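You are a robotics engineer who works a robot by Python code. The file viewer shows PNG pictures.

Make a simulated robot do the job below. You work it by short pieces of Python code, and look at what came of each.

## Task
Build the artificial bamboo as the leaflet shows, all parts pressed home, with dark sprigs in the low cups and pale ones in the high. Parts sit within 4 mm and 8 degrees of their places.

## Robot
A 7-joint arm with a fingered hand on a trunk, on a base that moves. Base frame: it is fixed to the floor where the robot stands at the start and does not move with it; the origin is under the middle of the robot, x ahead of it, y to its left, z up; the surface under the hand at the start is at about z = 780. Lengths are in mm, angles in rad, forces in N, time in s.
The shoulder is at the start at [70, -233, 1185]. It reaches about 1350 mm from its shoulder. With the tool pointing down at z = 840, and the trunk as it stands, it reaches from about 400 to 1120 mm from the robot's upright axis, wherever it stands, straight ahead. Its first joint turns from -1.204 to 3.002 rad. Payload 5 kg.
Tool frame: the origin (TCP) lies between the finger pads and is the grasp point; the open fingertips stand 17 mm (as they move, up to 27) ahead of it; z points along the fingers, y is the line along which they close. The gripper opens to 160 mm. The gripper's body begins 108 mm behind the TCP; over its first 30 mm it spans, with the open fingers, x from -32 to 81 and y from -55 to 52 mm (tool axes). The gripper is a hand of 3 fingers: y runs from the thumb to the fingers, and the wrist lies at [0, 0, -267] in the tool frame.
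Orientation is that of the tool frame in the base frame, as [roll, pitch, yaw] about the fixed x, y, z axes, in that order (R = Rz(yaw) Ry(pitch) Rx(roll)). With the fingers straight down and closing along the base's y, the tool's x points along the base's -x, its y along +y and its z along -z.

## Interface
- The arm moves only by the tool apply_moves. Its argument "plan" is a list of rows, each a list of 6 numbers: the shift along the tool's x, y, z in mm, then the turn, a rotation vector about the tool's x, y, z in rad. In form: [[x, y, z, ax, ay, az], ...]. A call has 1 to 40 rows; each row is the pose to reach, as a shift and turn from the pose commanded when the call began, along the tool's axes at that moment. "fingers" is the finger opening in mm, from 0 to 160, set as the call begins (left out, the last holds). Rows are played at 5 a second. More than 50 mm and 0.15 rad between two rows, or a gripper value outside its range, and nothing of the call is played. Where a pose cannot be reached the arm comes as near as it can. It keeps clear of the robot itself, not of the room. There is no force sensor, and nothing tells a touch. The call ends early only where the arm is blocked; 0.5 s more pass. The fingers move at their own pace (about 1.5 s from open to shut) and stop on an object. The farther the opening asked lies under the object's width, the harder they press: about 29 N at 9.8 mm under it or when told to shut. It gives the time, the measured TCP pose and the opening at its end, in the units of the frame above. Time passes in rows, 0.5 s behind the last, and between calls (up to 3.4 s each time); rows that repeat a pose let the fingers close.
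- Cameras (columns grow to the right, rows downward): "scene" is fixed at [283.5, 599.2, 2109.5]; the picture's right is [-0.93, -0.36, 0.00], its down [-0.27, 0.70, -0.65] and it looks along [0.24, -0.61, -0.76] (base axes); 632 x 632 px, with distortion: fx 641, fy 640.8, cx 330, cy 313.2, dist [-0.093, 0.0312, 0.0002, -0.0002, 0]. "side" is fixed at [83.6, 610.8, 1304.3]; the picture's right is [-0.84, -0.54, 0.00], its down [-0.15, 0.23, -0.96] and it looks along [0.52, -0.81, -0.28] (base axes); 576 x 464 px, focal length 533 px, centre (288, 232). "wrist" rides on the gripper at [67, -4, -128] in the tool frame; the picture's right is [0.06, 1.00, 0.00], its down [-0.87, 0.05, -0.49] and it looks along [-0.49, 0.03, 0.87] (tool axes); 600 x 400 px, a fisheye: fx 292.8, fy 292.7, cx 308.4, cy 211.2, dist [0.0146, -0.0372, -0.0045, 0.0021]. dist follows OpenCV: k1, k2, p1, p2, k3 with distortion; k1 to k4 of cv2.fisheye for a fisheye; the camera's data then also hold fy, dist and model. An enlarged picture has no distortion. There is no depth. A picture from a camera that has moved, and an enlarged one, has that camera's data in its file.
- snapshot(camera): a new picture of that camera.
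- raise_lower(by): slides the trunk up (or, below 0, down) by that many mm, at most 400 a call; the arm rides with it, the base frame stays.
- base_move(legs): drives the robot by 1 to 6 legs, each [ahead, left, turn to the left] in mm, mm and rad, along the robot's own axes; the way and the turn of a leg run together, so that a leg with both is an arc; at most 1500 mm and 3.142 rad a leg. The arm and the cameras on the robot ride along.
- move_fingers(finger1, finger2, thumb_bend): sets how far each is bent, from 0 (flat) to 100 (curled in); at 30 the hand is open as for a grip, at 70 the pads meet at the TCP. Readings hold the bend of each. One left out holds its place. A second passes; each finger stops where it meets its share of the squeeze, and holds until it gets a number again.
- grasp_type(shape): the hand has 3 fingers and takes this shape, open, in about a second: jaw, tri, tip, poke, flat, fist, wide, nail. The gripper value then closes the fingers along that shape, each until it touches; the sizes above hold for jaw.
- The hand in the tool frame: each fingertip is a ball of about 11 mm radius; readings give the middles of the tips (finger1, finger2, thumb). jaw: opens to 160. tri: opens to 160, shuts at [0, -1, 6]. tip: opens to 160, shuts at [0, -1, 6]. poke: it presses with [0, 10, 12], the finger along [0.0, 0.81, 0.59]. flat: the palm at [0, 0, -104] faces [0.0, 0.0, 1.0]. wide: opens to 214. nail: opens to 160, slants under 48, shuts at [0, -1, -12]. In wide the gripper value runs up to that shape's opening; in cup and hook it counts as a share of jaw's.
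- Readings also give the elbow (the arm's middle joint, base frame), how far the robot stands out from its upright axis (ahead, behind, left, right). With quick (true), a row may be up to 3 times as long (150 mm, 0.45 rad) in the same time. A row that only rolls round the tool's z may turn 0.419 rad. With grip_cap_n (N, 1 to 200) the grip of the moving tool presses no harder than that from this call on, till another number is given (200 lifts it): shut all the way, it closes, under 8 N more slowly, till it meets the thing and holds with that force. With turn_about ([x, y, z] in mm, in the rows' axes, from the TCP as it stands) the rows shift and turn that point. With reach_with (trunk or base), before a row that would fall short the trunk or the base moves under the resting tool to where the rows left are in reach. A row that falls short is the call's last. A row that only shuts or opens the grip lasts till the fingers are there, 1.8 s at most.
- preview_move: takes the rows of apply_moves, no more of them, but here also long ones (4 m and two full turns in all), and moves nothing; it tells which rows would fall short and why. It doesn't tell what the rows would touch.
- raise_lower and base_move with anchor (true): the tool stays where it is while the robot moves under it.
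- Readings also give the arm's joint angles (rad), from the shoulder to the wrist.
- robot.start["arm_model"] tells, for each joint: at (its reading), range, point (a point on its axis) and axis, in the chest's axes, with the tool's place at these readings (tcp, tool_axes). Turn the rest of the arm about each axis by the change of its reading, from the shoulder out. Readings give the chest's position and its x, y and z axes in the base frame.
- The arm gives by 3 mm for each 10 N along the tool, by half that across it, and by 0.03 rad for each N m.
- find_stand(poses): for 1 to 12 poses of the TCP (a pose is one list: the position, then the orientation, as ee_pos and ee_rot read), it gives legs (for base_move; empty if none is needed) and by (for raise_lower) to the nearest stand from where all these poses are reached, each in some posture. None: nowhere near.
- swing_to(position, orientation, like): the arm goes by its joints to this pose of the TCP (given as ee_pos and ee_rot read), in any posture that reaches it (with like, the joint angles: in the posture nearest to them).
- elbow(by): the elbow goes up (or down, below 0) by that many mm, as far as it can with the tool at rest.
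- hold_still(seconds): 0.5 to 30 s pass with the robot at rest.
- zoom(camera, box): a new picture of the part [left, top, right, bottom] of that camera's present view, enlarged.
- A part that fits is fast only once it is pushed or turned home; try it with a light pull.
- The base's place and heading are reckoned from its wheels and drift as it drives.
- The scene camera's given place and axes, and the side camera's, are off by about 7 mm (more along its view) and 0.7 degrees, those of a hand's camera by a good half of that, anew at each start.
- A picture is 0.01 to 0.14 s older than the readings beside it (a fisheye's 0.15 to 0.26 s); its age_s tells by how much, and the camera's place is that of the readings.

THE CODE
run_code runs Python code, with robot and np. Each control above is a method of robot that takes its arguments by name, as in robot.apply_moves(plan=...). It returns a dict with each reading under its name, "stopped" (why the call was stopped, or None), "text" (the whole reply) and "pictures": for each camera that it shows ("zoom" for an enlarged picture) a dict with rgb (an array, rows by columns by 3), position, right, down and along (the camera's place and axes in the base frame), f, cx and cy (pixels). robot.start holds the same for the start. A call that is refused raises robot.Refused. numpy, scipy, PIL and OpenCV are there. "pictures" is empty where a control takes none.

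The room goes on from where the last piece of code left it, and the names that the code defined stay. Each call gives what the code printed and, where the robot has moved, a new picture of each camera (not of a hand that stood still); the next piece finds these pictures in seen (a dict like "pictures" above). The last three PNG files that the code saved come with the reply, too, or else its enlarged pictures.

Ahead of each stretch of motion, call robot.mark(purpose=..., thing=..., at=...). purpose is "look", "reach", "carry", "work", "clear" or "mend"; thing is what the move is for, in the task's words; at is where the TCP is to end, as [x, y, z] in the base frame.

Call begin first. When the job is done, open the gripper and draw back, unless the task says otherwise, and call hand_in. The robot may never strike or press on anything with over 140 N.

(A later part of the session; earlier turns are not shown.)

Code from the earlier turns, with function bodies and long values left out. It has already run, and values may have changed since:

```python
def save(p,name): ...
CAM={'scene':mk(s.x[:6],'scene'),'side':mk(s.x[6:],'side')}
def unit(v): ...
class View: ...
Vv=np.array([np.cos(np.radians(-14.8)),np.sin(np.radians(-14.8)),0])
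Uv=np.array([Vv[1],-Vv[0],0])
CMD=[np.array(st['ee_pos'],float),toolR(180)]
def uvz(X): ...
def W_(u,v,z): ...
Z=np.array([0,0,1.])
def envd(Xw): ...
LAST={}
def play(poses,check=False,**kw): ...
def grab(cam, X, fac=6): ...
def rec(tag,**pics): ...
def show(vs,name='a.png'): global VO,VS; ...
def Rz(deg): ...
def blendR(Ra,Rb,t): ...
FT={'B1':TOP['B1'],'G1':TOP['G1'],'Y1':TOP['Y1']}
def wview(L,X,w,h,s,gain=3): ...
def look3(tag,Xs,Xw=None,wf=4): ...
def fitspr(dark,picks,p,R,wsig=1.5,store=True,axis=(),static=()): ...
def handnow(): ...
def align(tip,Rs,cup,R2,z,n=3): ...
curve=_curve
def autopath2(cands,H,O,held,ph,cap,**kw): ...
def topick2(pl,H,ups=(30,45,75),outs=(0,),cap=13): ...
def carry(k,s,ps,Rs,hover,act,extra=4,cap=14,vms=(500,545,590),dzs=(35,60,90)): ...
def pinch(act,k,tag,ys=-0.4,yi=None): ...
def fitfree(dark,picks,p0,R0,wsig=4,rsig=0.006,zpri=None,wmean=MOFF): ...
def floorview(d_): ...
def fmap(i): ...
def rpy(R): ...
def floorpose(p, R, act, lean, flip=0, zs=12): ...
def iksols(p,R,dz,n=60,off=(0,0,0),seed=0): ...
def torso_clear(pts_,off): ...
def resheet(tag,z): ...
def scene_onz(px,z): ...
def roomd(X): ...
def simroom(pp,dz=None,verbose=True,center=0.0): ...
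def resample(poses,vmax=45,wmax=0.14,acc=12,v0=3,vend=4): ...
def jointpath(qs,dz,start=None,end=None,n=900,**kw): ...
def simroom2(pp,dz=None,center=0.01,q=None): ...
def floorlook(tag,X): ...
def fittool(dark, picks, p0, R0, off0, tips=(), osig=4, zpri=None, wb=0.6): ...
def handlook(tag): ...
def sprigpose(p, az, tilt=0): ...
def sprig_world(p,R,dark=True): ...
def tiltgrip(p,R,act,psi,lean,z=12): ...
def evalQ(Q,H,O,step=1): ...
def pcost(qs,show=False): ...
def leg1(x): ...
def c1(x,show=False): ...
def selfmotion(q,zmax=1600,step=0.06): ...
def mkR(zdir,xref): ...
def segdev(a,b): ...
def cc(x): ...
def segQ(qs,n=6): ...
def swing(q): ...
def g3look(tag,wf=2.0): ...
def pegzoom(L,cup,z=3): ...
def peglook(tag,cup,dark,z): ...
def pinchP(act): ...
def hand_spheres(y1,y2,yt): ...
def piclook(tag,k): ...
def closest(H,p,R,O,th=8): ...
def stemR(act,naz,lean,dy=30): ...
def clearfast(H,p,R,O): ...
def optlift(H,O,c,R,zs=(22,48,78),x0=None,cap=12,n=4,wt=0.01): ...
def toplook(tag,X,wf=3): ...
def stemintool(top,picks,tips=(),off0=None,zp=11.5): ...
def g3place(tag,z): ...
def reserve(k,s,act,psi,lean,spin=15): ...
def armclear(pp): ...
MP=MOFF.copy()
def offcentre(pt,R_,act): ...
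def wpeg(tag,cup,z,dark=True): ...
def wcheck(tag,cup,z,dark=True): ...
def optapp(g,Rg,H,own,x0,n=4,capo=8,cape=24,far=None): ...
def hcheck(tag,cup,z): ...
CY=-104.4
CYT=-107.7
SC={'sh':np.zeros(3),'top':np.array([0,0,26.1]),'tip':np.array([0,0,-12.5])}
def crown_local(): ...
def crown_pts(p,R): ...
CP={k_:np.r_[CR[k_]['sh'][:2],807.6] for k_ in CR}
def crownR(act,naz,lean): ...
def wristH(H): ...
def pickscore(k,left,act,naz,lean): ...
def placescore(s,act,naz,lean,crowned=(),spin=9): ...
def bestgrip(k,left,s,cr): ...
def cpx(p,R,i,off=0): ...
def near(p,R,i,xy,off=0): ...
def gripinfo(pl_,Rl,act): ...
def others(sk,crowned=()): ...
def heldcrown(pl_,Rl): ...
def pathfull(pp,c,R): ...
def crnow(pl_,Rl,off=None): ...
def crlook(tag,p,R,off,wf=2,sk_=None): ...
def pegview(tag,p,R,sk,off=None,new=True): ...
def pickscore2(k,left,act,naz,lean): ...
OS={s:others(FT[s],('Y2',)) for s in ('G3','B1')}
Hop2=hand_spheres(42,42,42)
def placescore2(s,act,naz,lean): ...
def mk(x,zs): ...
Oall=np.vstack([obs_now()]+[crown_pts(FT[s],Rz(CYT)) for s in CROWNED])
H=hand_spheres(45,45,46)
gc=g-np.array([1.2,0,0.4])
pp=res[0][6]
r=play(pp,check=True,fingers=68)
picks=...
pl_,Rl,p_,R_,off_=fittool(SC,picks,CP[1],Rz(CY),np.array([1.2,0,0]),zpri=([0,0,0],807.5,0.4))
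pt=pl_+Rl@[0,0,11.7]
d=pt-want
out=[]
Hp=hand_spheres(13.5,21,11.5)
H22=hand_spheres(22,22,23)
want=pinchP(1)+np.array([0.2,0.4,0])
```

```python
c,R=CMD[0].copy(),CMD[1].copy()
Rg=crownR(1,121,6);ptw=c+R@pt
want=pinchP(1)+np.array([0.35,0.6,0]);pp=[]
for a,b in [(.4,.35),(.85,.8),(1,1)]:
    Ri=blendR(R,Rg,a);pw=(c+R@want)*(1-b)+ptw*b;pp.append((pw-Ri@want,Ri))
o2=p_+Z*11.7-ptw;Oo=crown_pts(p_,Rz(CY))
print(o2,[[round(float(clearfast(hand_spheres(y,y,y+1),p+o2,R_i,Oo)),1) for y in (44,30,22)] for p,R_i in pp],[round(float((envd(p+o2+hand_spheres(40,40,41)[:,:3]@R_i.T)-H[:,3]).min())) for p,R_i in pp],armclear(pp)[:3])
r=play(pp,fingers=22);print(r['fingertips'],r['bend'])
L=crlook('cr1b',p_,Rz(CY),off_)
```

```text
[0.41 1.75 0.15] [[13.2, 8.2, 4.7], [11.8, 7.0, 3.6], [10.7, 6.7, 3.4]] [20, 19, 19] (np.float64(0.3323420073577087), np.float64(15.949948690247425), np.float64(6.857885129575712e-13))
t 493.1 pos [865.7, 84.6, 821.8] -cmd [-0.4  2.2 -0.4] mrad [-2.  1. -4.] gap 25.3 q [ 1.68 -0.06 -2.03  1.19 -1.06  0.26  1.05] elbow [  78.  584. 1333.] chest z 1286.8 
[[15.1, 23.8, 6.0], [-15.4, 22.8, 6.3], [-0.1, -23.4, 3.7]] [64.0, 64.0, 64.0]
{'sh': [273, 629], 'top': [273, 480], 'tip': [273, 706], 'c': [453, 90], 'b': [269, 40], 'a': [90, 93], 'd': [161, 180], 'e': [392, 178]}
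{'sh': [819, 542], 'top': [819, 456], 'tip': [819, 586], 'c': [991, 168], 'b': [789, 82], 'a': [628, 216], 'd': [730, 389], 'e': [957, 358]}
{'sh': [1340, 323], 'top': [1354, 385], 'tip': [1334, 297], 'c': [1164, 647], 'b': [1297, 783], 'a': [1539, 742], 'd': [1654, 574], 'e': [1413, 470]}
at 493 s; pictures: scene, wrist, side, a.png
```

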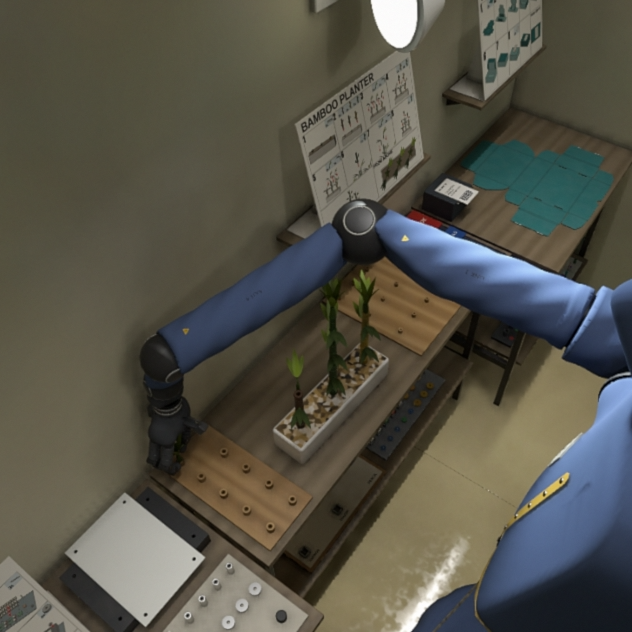

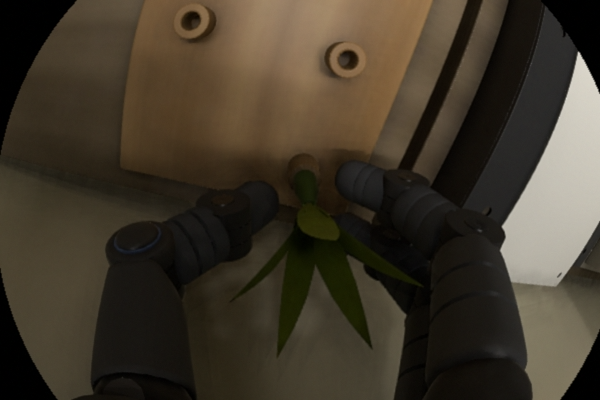

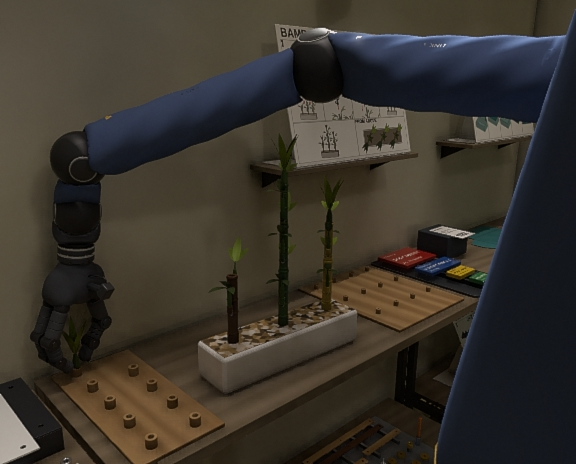

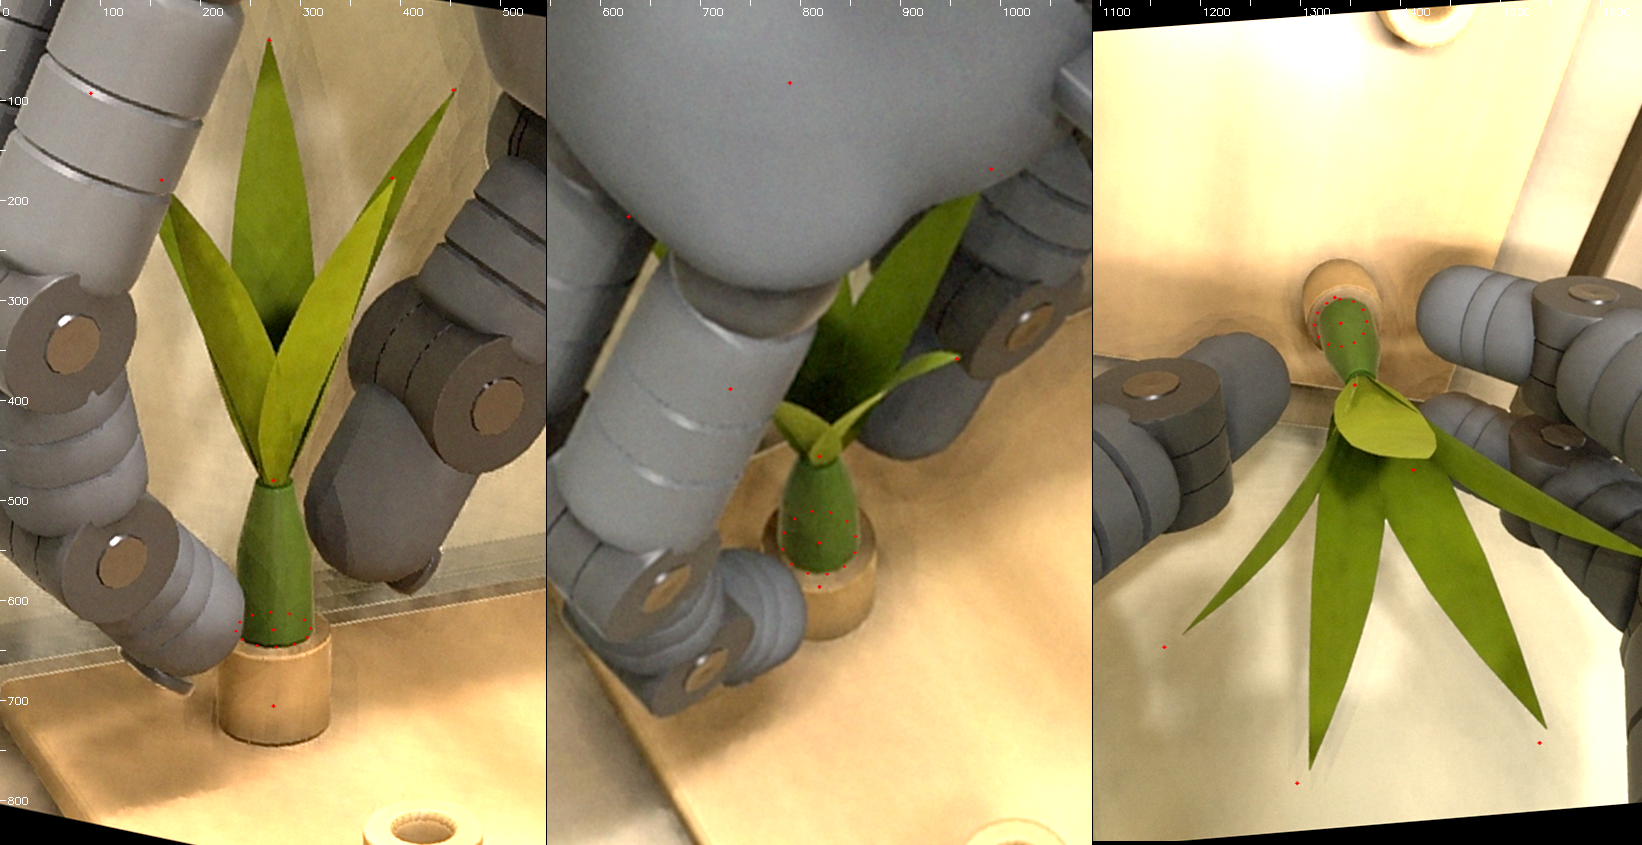

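```python
picks=dict(top=[(274,484),(819,457),(1362,374)],sh=[(273,629),(1347,321)],c=[(454,90),(1182,635)],e=[(395,178),(959,357),(1435,456)],b=[(269,39),(1310,771)],a=[(1548,730)])
pl_,Rl,p2,R_,off_=fittool(SC,picks,p_,Rz(CY),np.array([1.0,-0.5,0]),zpri=([0,0,0],807.5,0.4))
pt=pl_+Rl@[0,0,11.7];ol=float(np.cross(unit([15,25,0]),pt-pinchP(1))[2]);print('pt',pt.round(1),'off line',round(ol,2));gripinfo(pl_,Rl,1)
if abs(ol)<1.0:
    r=robot.move_fingers(finger1=72.8,thumb_bend=70.3);LAST['r']=r;print(r['fingertips'],r['bend'],r['finger_gap'],r['stopped'])
    L=crlook('cr1p',p2,Rz(CY+8),off_)
```

```text
res [-0.  -1.4  0.3 -0.6  0.2  3.3  0.6  0.1  0.3 -1.7 -0.1  0.1  0.1 -0.7 -0.8  0.3 -0.2  0.8 -1.8  0.   0.3  0.4 -0.  -0.1  0.7  0.4 -0.1] hand offset [ 2.2 -0.8  0.6] 
   world [860.5  84.5 807.5] axis [-0.  0.  1.] sd [0.7 0.6 0.7] 
   in tool [ 8.3 -0.7 14.5] axis [-0.06  0.09 -0.99]
pt [7.6 0.4 2.8] off line -1.16
finger in part [-21.4 -11.4  11.7] r 24.3 thumb [20.6 15.  10.5] r 25.5 off line -1.7
at 493 s; pictures: none, as the robot has not moved
```

```python
c,R=CMD[0].copy(),CMD[1].copy();d=np.array([1.25,-0.5,0])
r=play([(c+R@d,R)])
r=robot.move_fingers(finger1=72.8,thumb_bend=70.3);LAST['r']=r;print(r['fingertips'],r['bend'],r['finger_gap'],r['stopped'])
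L=crlook('cr1p',p2,Rz(CY+8),off_)
```

```text
t 493.6 pos [865.4, 84.4, 821.7] -cmd [ 0.5  2.5 -0.3] mrad [-2.  2. -2.] gap 22.1 q [ 1.68 -0.06 -2.03  1.19 -1.06  0.26  1.05] elbow [  78.  584. 1333.] chest z 1286.8 
[[14.7, 13.7, 5.9], [-15.3, 21.8, 7.4], [-0.3, -12.4, 5.9]] [69.0, 64.0, 70.0] 14.1 None
{'sh': [273, 629], 'top': [273, 480], 'tip': [273, 706], 'c': [442, 80], 'b': [243, 41], 'a': [84, 103], 'd': [185, 185], 'e': [412, 170]}
{'sh': [819, 542], 'top': [819, 456], 'tip': [819, 586], 'c': [977, 149], 'b': [763, 87], 'a': [625, 239], 'd': [755, 398], 'e': [974, 341]}
{'sh': [1347, 319], 'top': [1363, 380], 'tip': [1340, 293], 'c': [1187, 659], 'b': [1340, 775], 'a': [1575, 716], 'd': [1661, 541], 'e': [1395, 468]}
at 495 s; pictures: scene, wrist, side, a.png
```

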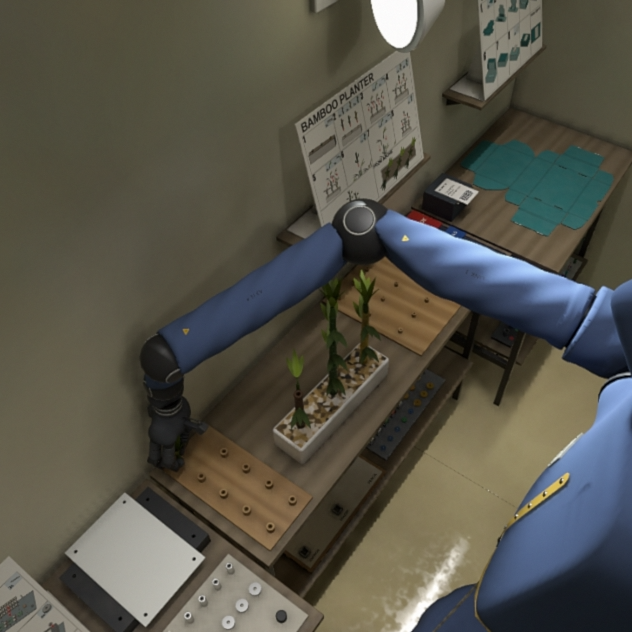

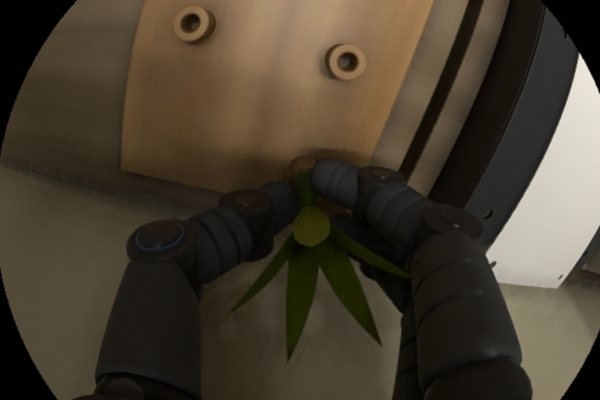

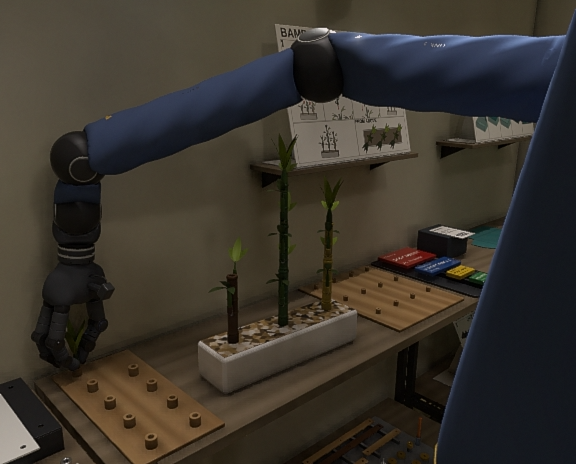

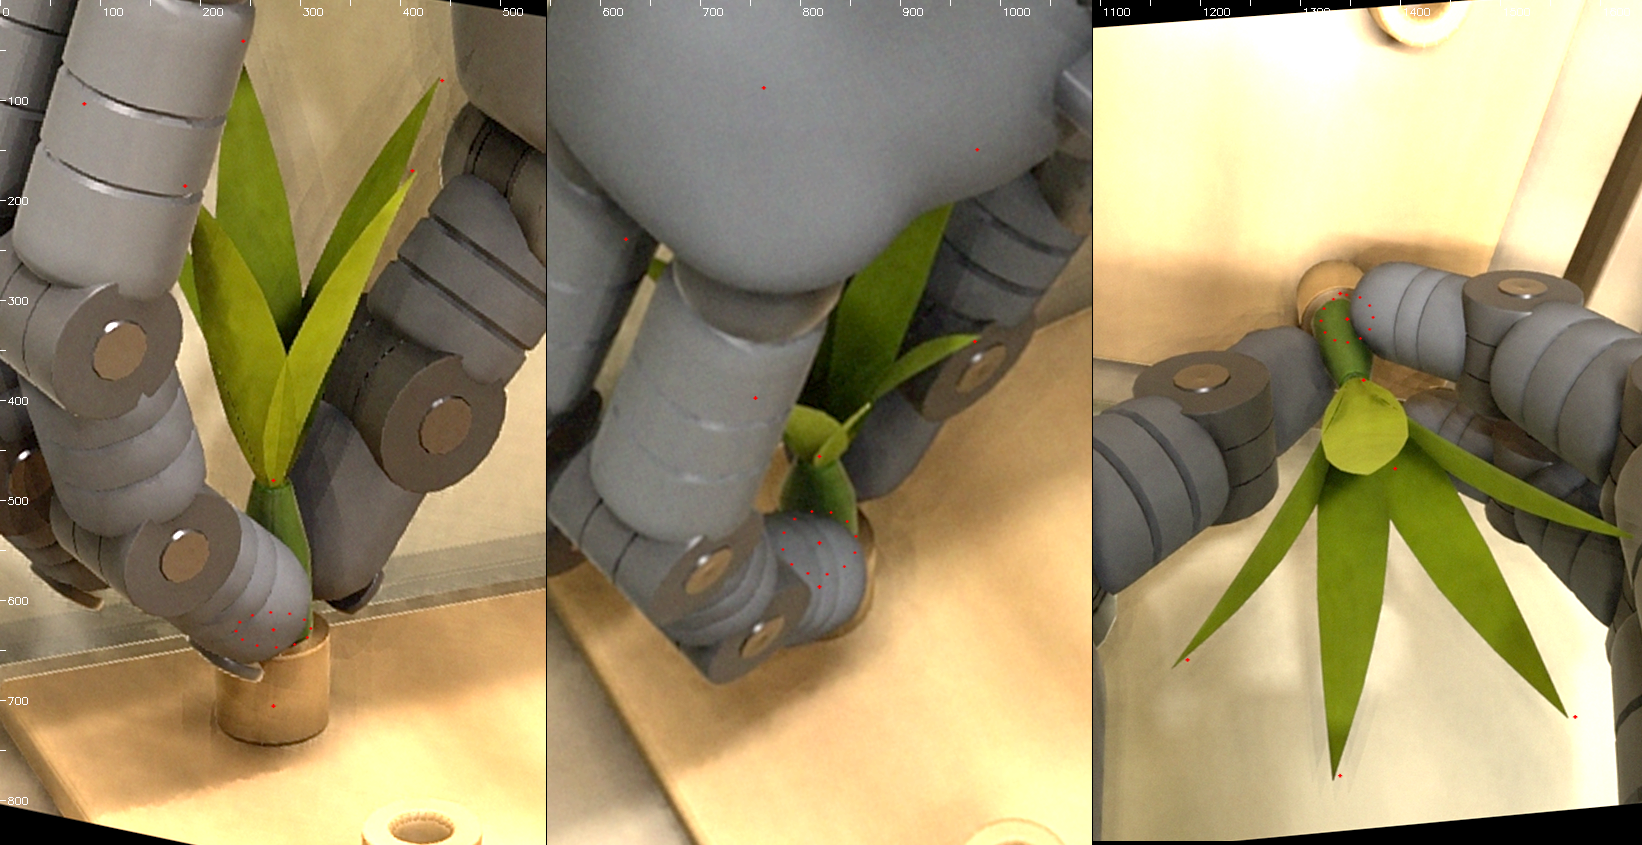

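```python
picks=dict(top=[(272,482),(817,456),(1355,378)],c=[(439,76),(1170,669)],e=[(414,169),(978,335)],b=[(1333,782)],a=[(1569,718)])
pl_,Rl,p2,R_,off_=fittool(SC,picks,p2,Rz(CY+9),np.array([1.0,-1,0.5]),zpri=([0,0,0],807.6,0.5))
print('yaw',np.degrees(np.arctan2(R_[1,0],R_[0,0])));gripinfo(pl_,Rl,1)
Hn=handnow();pl0=pl_+np.array([0,0.5,0]);Rl0=Rl.copy();sk=FT['B1'].copy();O=OS['B1'];cup=sk
for dyaw in (70,72,74,76):
    Rp=Rz(CYT+dyaw)@Rl0.T;g=sk-Rp@pl0
    print(dyaw,'closed',[round(float(clearfast(Hn,g+Z*z,Rp,O)),1) for z in (-3,15,35,60,80)],'open',[[round(float(clearfast(hand_spheres(y,y,y),g+Z*z,Rp,O)),1) for z in (0,20,40,60,85)] for y in (24,42)],closest(Hn,g,Rp,O,11))
c,R=CMD[0].copy(),CMD[1].copy();Hd=heldcrown(pl0,Rl0);HH=np.vstack([Hn,Hd])
Rp=Rz(CYT+73)@Rl0.T;hov=sk+Z*23-Rp@pl0-np.array([1.0,0.3,0]);res=[]
print(uvz(c),uvz(hov))
for zt in (1045,1060,1075):
  for u1,v1,z1 in ((-200,730,980),(-190,690,1020),(-210,720,1030),(-170,670,1050)):
    for rr in (25,40):
      for du in (8,18):
        way=[(c+Z*50-Vv*1.0,R),(W_(u1,v1,z1),blendR(R,Rp,.75)),(hov+Z*(zt-hov[2])-Uv*du,Rp),(hov,Rp)]
        pp=curve(way,rad=[25,100,rr],wmax=0.145,v0=3);F=pathfull(pp,c,R)
        a=[clearfast(HH,p+MP,R_i,Oall) for p,R_i in F];e=min((envd(p+Hn[:,:3]@R_i.T)-Hn[:,3]).min() for p,R_i in F)
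        m=min(x for x,(p,_) in zip(a,F) if np.linalg.norm(p-hov)>14)
        res.append((round(m,1),round(e,1),len(pp),zt,(u1,v1,z1),rr,du,pp,np.round(a).astype(int).tolist()))
res.sort(key=lambda b:-min(b[0],18)+b[2]*0.7)
for b in res[:5]: print(b[:7])
print(res[0][8]);pp=res[0][7];mm,a,em,Q=armclear(pp);print(mm,a,em,Q[::4].round(2),Q[-1].round(2));print([np.round(p-c,1).tolist() for p,_ in pp[:4]])
```

```text
res [ 0.  -0.7  0.5 -0.1 -0.   0.6 -0.2  0.8 -0.3  0.   0.2 -0.6 -0.4  0.4 -0.2 -0.7  0.6  0.2 -0.3] hand offset [ 3.   1.  -0.3] 
   world [860.4  84.7 807.4] axis [ 0. -0.  1.] sd [0.8 0.7 0.7] 
   in tool [ 8.2 -0.9 13.7] axis [-0.07  0.09 -0.99]
yaw -94.75277787437099
finger in part [-13.3  -6.6  10. ] r 14.9 thumb [11.4 10.6  8.7] r 15.5 off line -2.2
70 closed [8.0, 9.3, 21.3, 14.0, 10.6] open [[7.5, 11.5, 20.3, 14.0, 10.1], [2.8, 11.5, 20.3, 14.0, 10.1]] [(36, 7.5, [-47.0, -67.0, 143.0], 0.3)]
72 closed [9.5, 11.5, 22.5, 14.2, 11.0] open [[9.7, 13.5, 20.3, 14.2, 10.7], [2.9, 13.5, 20.3, 14.2, 10.7]] [(36, 9.7, [-47.0, -67.0, 143.0], 0.3)]
74 closed [9.0, 13.8, 22.6, 14.0, 10.5] open [[9.8, 15.7, 20.4, 14.0, 9.8], [3.2, 15.7, 20.4, 14.0, 9.8]] []
76 closed [8.6, 16.0, 21.8, 14.0, 9.9] open [[9.6, 17.8, 20.3, 14.0, 9.1], [3.0, 17.8, 19.6, 14.0, 9.1]] [(10, 10.8, [-16.0, 43.0, -1.0], 0.3)]
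[-300.15  815.23  822.05] [ -93.52  629.72 1018.31]
(np.float64(18.1), np.float64(19.8), 17, 1045, (-170, 670, 1050), 25, 8)
(np.float64(18.1), np.float64(19.8), 17, 1045, (-170, 670, 1050), 40, 8)
(np.float64(18.9), np.float64(19.8), 17, 1075, (-170, 670, 1050), 25, 8)
(np.float64(18.5), np.float64(19.8), 17, 1075, (-170, 670, 1050), 40, 8)
(np.float64(22.9), np.float64(19.7), 18, 1045, (-170, 670, 1050), 25, 18)
[178, 177, 176, 175, 172, 169, 160, 153, 143, 135, 130, 129, 129, 116, 103, 93, 86, 82, 78, 76, 73, 71, 67, 63, 55, 47, 40, 34, 29, 25, 18, 12, 8, 5]
0.3383515551337887 17.205468891107444 1.0893715935664925e-12 [[ 1.68 -0.06 -2.03  1.18 -1.06  0.27  1.03]
 [ 1.82  0.05 -1.99  1.41 -1.09  0.32  0.9 ]
 [ 2.    0.21 -1.98  1.71 -1.09  0.42  0.57]
 [ 2.07  0.32 -2.    1.86 -1.08  0.44  0.34]
 [ 2.06  0.37 -2.04  1.93 -1.06  0.4   0.24]] [ 2.06  0.37 -2.04  1.93 -1.06  0.4   0.24]
[[-0.2, 0.0, 9.0], [-0.7, 0.1, 29.4], [-7.0, -2.9, 52.6], [-25.1, -12.2, 74.8]]
at 495 s; pictures: none, as the robot has not moved
```

```python
robot.mark(purpose='carry',thing='third crown',at=[float(x) for x in hov-Z*23])
r=play(pp,check=True);print(r['fingertips'],r['bend'])
p_,R_=crnow(pl0,Rl0)
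L=crlook('cr1h',p_,R_,MP,sk_=sk)
```

```text
t 498.6 pos [632.2, -68.4, 1020.0] -cmd [-0.5  2.   1.7] mrad [3. 5. 0.] gap 13.5 q [ 2.06  0.37 -2.02  1.94 -1.07  0.4   0.26] elbow [ 316.  507. 1524.] chest z 1288.4 
[[14.7, 13.7, 5.9], [-15.3, 21.8, 7.4], [0.6, -11.4, 3.7]] [69.0, 64.0, 70.0]
{'sh': [273, 644], 'top': [273, 484], 'tip': [273, 727], 'c': [219, 54], 'b': [81, 94], 'a': [206, 138], 'd': [426, 122], 'e': [427, 71]}
{'sh': [819, 555], 'top': [818, 459], 'tip': [819, 604], 'c': [728, 84], 'b': [625, 246], 'a': [789, 375], 'd': [992, 288], 'e': [951, 109]}
{'sh': [1355, 328], 'top': [1370, 389], 'tip': [1349, 302], 'c': [1186, 672], 'b': [1344, 786], 'a': [1581, 728], 'd': [1663, 553], 'e': [1385, 482]}
at 499 s; pictures: scene, wrist, side, a.png
```

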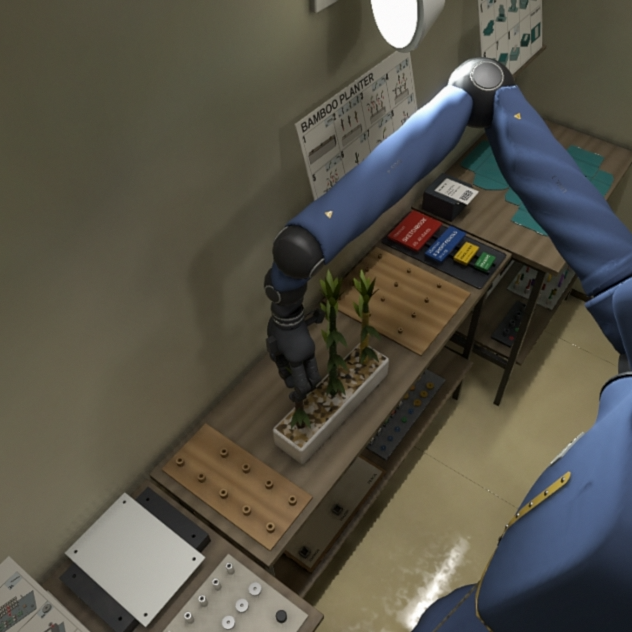

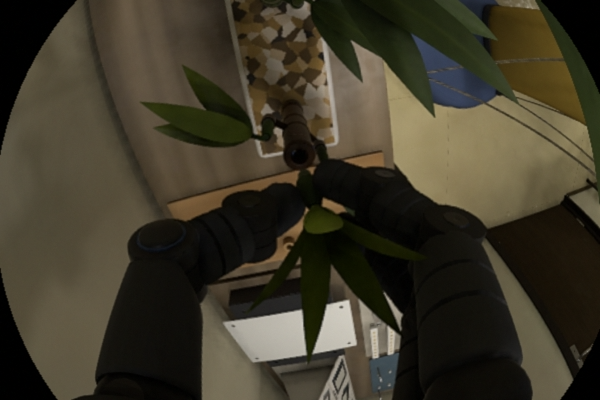

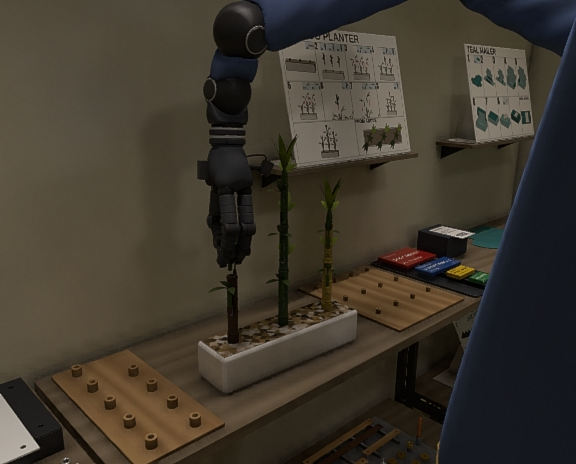

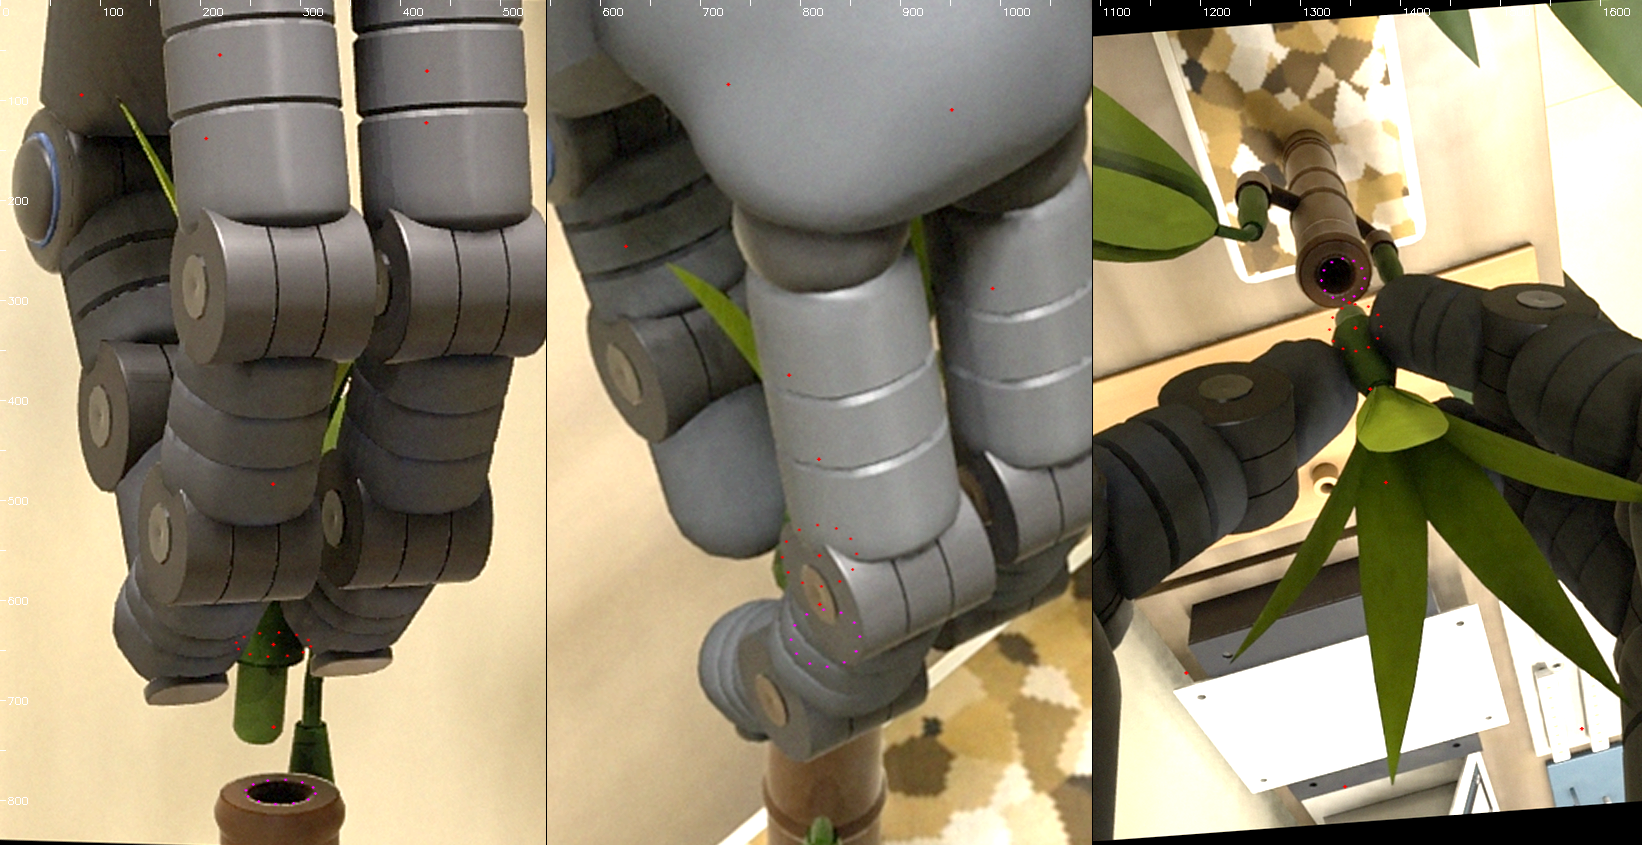

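```python
picks=dict(c=[(1229,664)],b=[(119,97),(668,263),(1393,785)],top=[(1378,387)],sh=[(264,655)],tip=[(257,737)])
p1,R1=fitspr('crown',picks,p_,R_,wsig=2,store=False,static=[(sk,(1335,274))])
L2=rec('cr1hw',wrist=grab('wrist',p1+Z*45,1.4));Lz=look3('cr1hz',sk+Z*12,sk+Z*12,6)
vs=[View(Lz['side'],CAM['side'],sk+Z*12,30,46,16,gain=3.5),wview(Lz,sk+Z*12,30,40,18,3.5),wview(L2,p1+Z*45,130,130,5.5,3.5),View(L['side'],CAM['side'],p1+Z*80,70,40,6.5,gain=3.3),View(L['scene'],CAM['scene'],p1+Z*80,70,40,6.5,gain=3.3)]
for i,v in enumerate(vs):
    o=MP if i in(1,2) else 0
    v.dots(np.array([p1+R1@SC[n]-o for n in SC]),(255,0,0),1.3);v.circ(sk-o,4.35,(255,0,255),n=16)
show(vs[:3])
```

```text
res {} wrist shift [ 1.5  0.7 -2.3]
   tip [630.36 -71.34 991.41] +- [0.33 0.38 0.23] yaw -33.1 tilt (x,y) deg [-4.3 -1.9]
at 499 s; pictures: a.png
```

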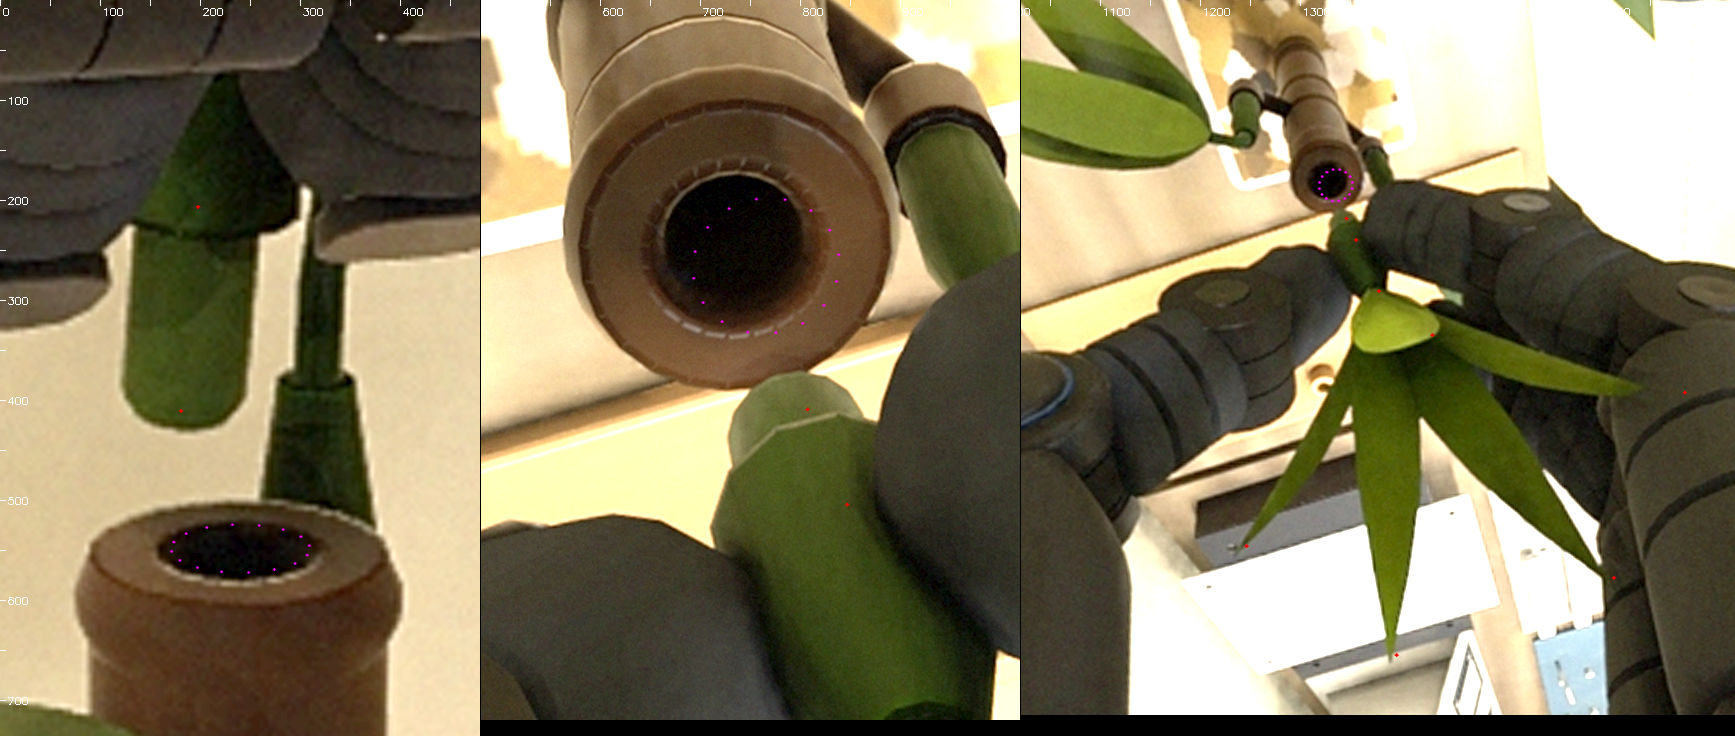

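```python
SC['tipc']=np.array([0,0,-12.4])
VS=list(vs);VO=np.r_[0,np.cumsum([v.W for v in vs])]
def vp(i,X): return (np.ravel(VS[i].proj(X))+[VO[i],0])
# leaf tip b in the fixed views, carried over from the earlier picture
picks=dict(c=[(1236,555)],b=[(1390,660),tuple(vp(3,p1+R1@SC['b'])),tuple(vp(4,p1+R1@SC['b']))],top=[(1379,293)],sh=[(200,208),(812,510)],tipc=[(184,394),(793,432)])
p_,R_=fitspr('crown',picks,p1,R1,wsig=2,store=False,static=[(sk,(735,245))])
print('tip-sk',(p_+R_@SC['tip']-sk).round(1));del SC['tipc']
tip=p_+R_@SC['tip'];c,R=CMD[0].copy(),CMD[1].copy()
o_=np.array(LAST['r']['ee_pos'])+MP-np.array([1.5,0.7,-2.3])*0+np.array([1.5,0.7,-2.3])*0-c
SC['tipc']=np.array([0,0,-12.4]);pl_,Rl,p3,R3,off_=fittool(SC,picks,p_,R_,np.array([1.5,0.7,-2.0]));del SC['tipc'];gripinfo(pl_,Rl,1)
for dyaw in (72,74,76):
    Rp=Rz(CYT+dyaw)@Rl.T;g=sk-Rp@pl_
    print(dyaw,'closed',[round(float(clearfast(Hn,g+Z*z,Rp,O)),1) for z in (-3,15,35)],'open',[[round(float(clearfast(hand_spheres(y,y,y),g+Z*z,Rp,O)),1) for z in (0,20,40,60,85)] for y in (24,42)],closest(Hn,g,Rp,O,11))
```

```text
res {'top4': [-5.6, -0.2], 'sh6': [4.0, 0.7], 'tipc8': [-0.0, -2.6], 'static9': [-0.2, 3.8]} wrist shift [ 0.6 -0.1 -0.7]
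   tip [629.89 -70.65 991.69] +- [0.26 0.34 0.22] yaw -32.7 tilt (x,y) deg [-4.1 -2.2]
tip-sk [ 0.5  5.3 10.5]
   res [ 0.2 -0.4  0.2  0.4  0.1  0.3  0.1  0.  -3.8  0.1 -0.1 -0.1  2.5  0.9 -0.1 -0.1 -0.3 -1.2] hand offset [ 1.  -0.4 -0.8] 
   world [ 629.5  -72.1 1004.8] axis [-0.07 -0.03  1.  ] sd [0.6 0.7 0.7] 
   in tool [ 5.7  0.2 14.1] axis [-0.    0.14 -0.99]
finger in part [-11.7  -7.8  11.4] r 14.1 thumb [12.8  7.3 10. ] r 14.7 off line 0.5
72 closed [8.6, 16.9, 25.5] open [[8.5, 17.1, 23.8, 17.1, 12.4], [4.6, 12.2, 22.6, 17.1, 12.4]] [(20, 9.7, [11.0, -21.0, -1.0], 3.75)]
74 closed [9.1, 17.3, 26.2] open [[9.2, 17.8, 24.5, 17.6, 12.1], [4.7, 13.7, 23.6, 17.6, 12.1]] [(20, 10.2, [11.0, -21.0, -1.0], 3.75)]
76 closed [9.6, 17.8, 27.0] open [[10.0, 18.6, 25.2, 18.3, 12.0], [4.9, 15.2, 24.7, 18.3, 12.0]] [(20, 10.7, [11.0, -21.0, -1.0], 3.75)]
at 499 s; pictures: none, as the robot has not moved
```

```python
tip=sk+np.array([0.7,5.0,10.4]);R2=Rz(CYT+73)
r=play(align(tip,R_,sk,R2,2.3));print(r['fingertips'],r['bend'])
p_=sk+Z*15.9;R_=R2
L=pegview('cr1al',p_,R_,sk,off_)
```

```text
t 499.8 pos [634.0, -72.5, 1009.6] -cmd [ 0.   2.2 -0.2] mrad [ 2.  2. -4.] gap 13.5 q [ 2.05  0.33 -2.05  1.89 -1.1   0.46  0.27] elbow [ 301.  517. 1523.] chest z 1287.5 
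[[14.7, 13.7, 5.9], [-15.3, 21.8, 7.4], [0.6, -11.4, 3.7]] [69.0, 64.0, 70.0]
at 500 s; pictures: scene, wrist, side, a.png
```

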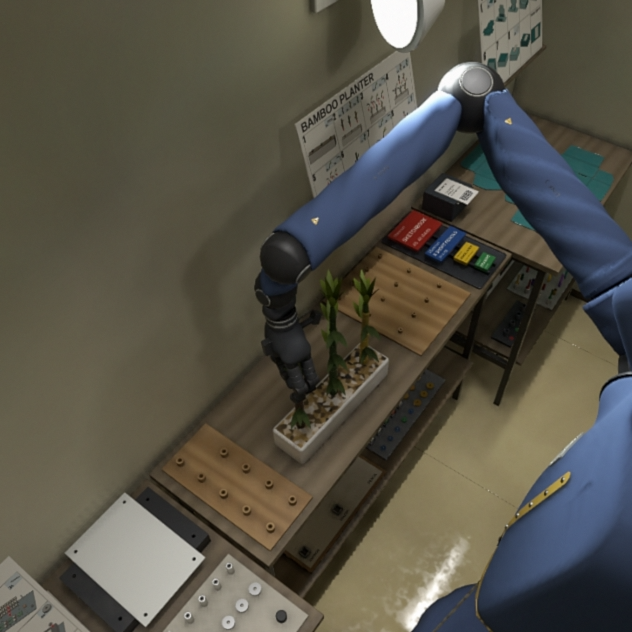

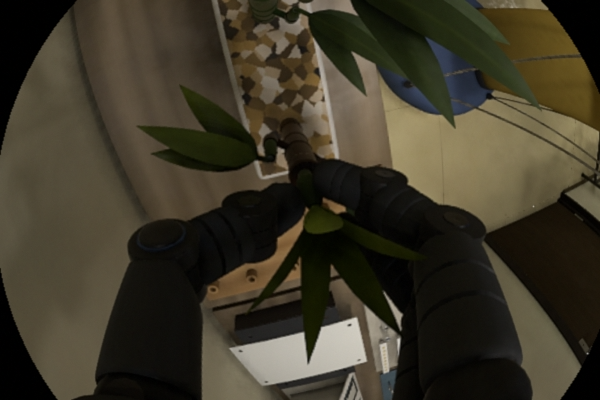

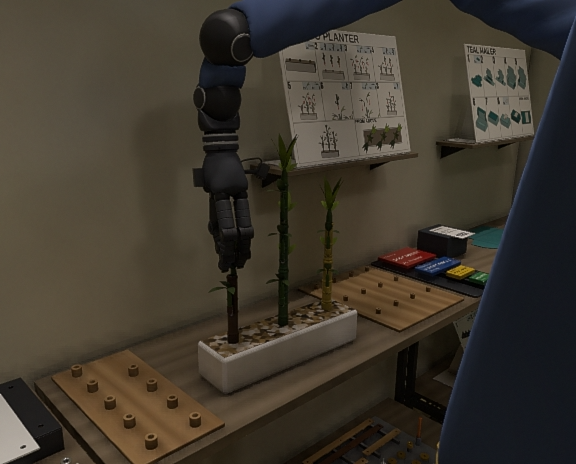

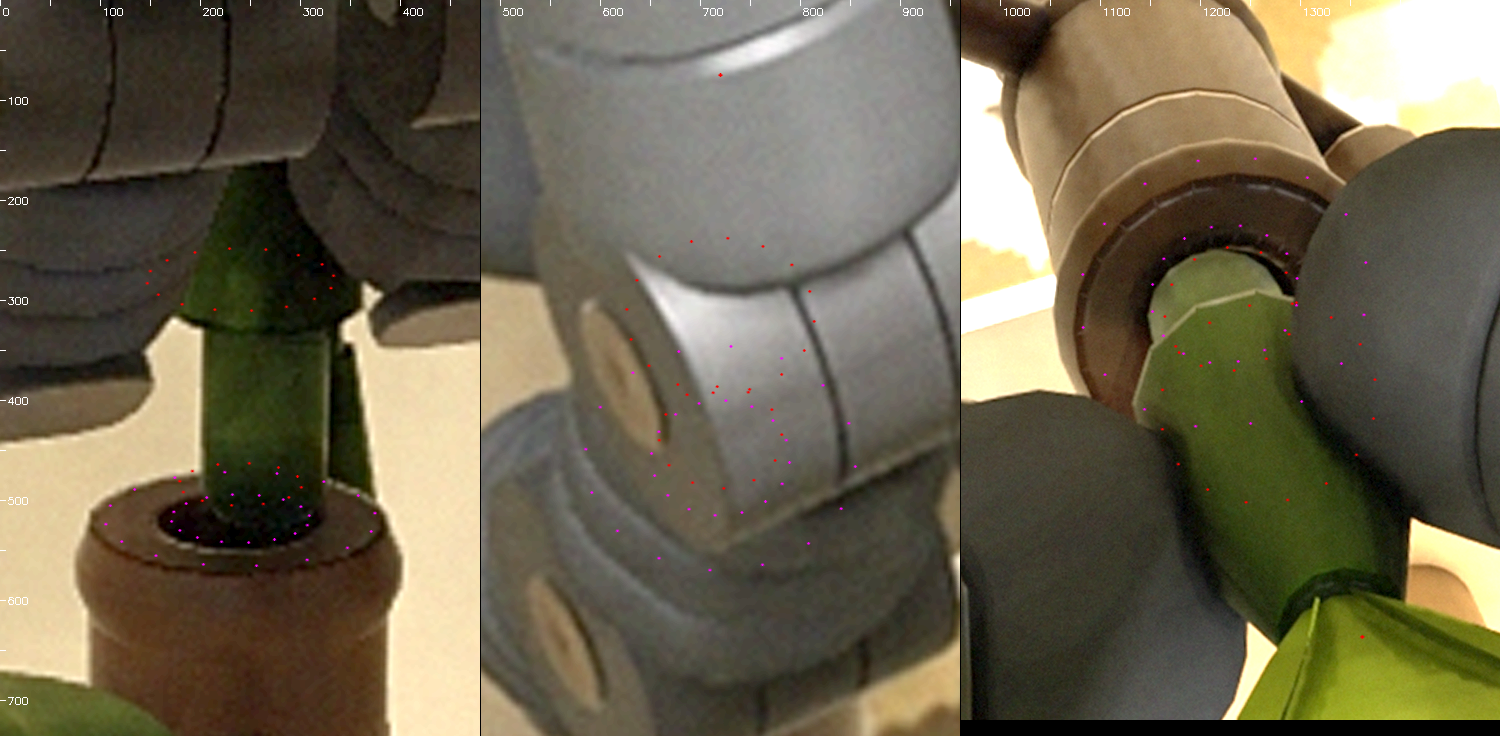

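```python
SC['tipc']=np.array([0,0,-12.4])
picks=dict(sh=[(266,304),(1239,386)],tipc=[(261,492),(1212,313)],top=[(1341,622)])
p1,R1=fitspr('crown',picks,p_,R_,wsig=2,store=False,static=[(sk,(1227,320))]);del SC['tipc']
print((p1+R1@SC['tip']-sk).round(1),(p1-sk).round(1),CMD[1][:,:2].round(2).T)
L=crlook('cr1al2',p1,R1,off_,sk_=sk)
```

```text
res {'sh1': [1.6, 1.8], 'tipc3': [-0.5, -1.8]} wrist shift [-0.1 -1.6 -1.3]
   tip [629.34 -78.02 981.27] +- [0.28 0.35 0.25] yaw -34.7 tilt (x,y) deg [-0.6  0.3]
[-0.  -2.   0.1] [-0.1 -1.9 13.7] [[-0.53 -0.85  0.  ]
 [-0.84  0.53  0.13]]
{'sh': [273, 643], 'top': [274, 484], 'tip': [273, 725], 'c': [222, 52], 'b': [84, 97], 'a': [210, 146], 'd': [430, 130], 'e': [430, 72]}
{'sh': [819, 554], 'top': [820, 461], 'tip': [818, 602], 'c': [733, 90], 'b': [631, 254], 'a': [795, 385], 'd': [998, 298], 'e': [957, 116]}
{'sh': [1341, 344], 'top': [1365, 396], 'tip': [1331, 322], 'c': [1219, 670], 'b': [1386, 792], 'a': [1622, 703], 'd': [1690, 498], 'e': [1417, 437]}
at 500 s; pictures: a.png
```

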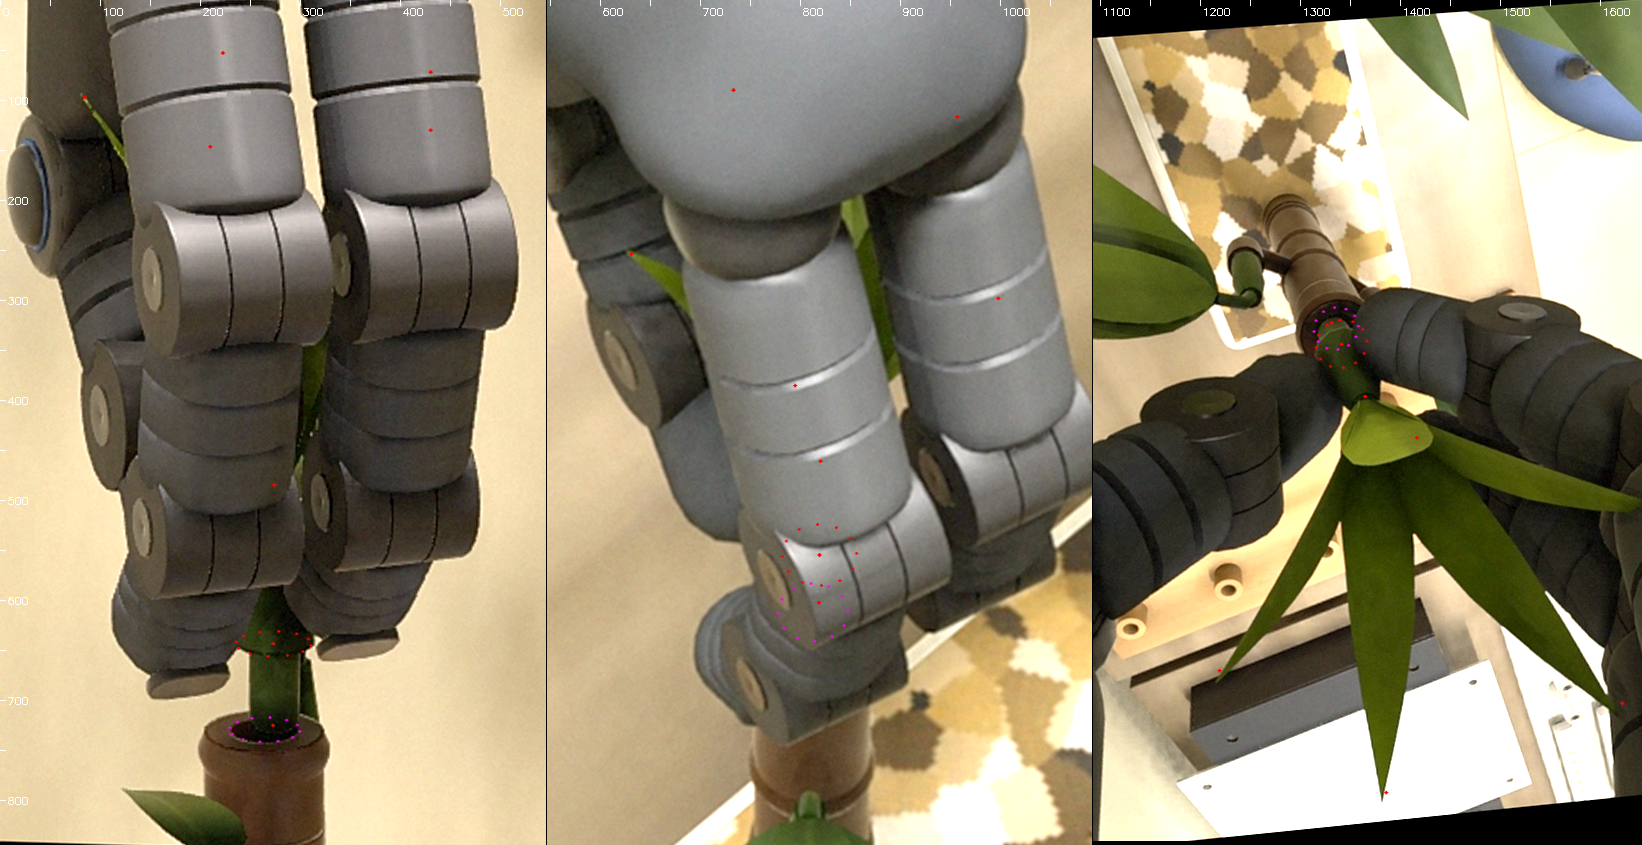

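```python
c,R=CMD[0].copy(),CMD[1].copy();dl=np.array([0.05,1.8,0])
r=play([(c+dl-Z*z,R) for z in (0,1.8,5,8)]);print(r['fingertips'],r['bend'])
p_=sk+Z*5.7
L=pegview('cr1in',p_,R_,sk,off_);vs=list(VS);save(np.hstack([np.pad(v.img,((0,740-v.H),(0,0),(0,0))) for v in vs]),'b.png')
L=crlook('cr1in2',p_,R_,off_,sk_=sk)
```

```text
t 501.0 pos [634.0, -71.4, 1000.6] -cmd [-0.   1.5 -1.2] mrad [ 2.  2. -4.] gap 13.5 q [ 2.04  0.33 -2.05  1.89 -1.1   0.45  0.27] elbow [ 295.  517. 1519.] chest z 1287.4 
[[14.7, 13.7, 5.9], [-15.3, 21.8, 7.4], [0.6, -11.4, 3.7]] [69.0, 64.0, 70.0]
{'sh': [273, 642], 'top': [273, 484], 'tip': [273, 724], 'c': [220, 52], 'b': [82, 96], 'a': [207, 145], 'd': [427, 128], 'e': [428, 71]}
{'sh': [819, 554], 'top': [819, 459], 'tip': [819, 602], 'c': [730, 87], 'b': [627, 251], 'a': [791, 381], 'd': [994, 294], 'e': [953, 113]}
{'sh': [1340, 343], 'top': [1363, 396], 'tip': [1331, 321], 'c': [1212, 674], 'b': [1380, 794], 'a': [1616, 706], 'd': [1685, 504], 'e': [1409, 444]}
at 501 s; pictures: scene, wrist, side, b.png, a.png
```

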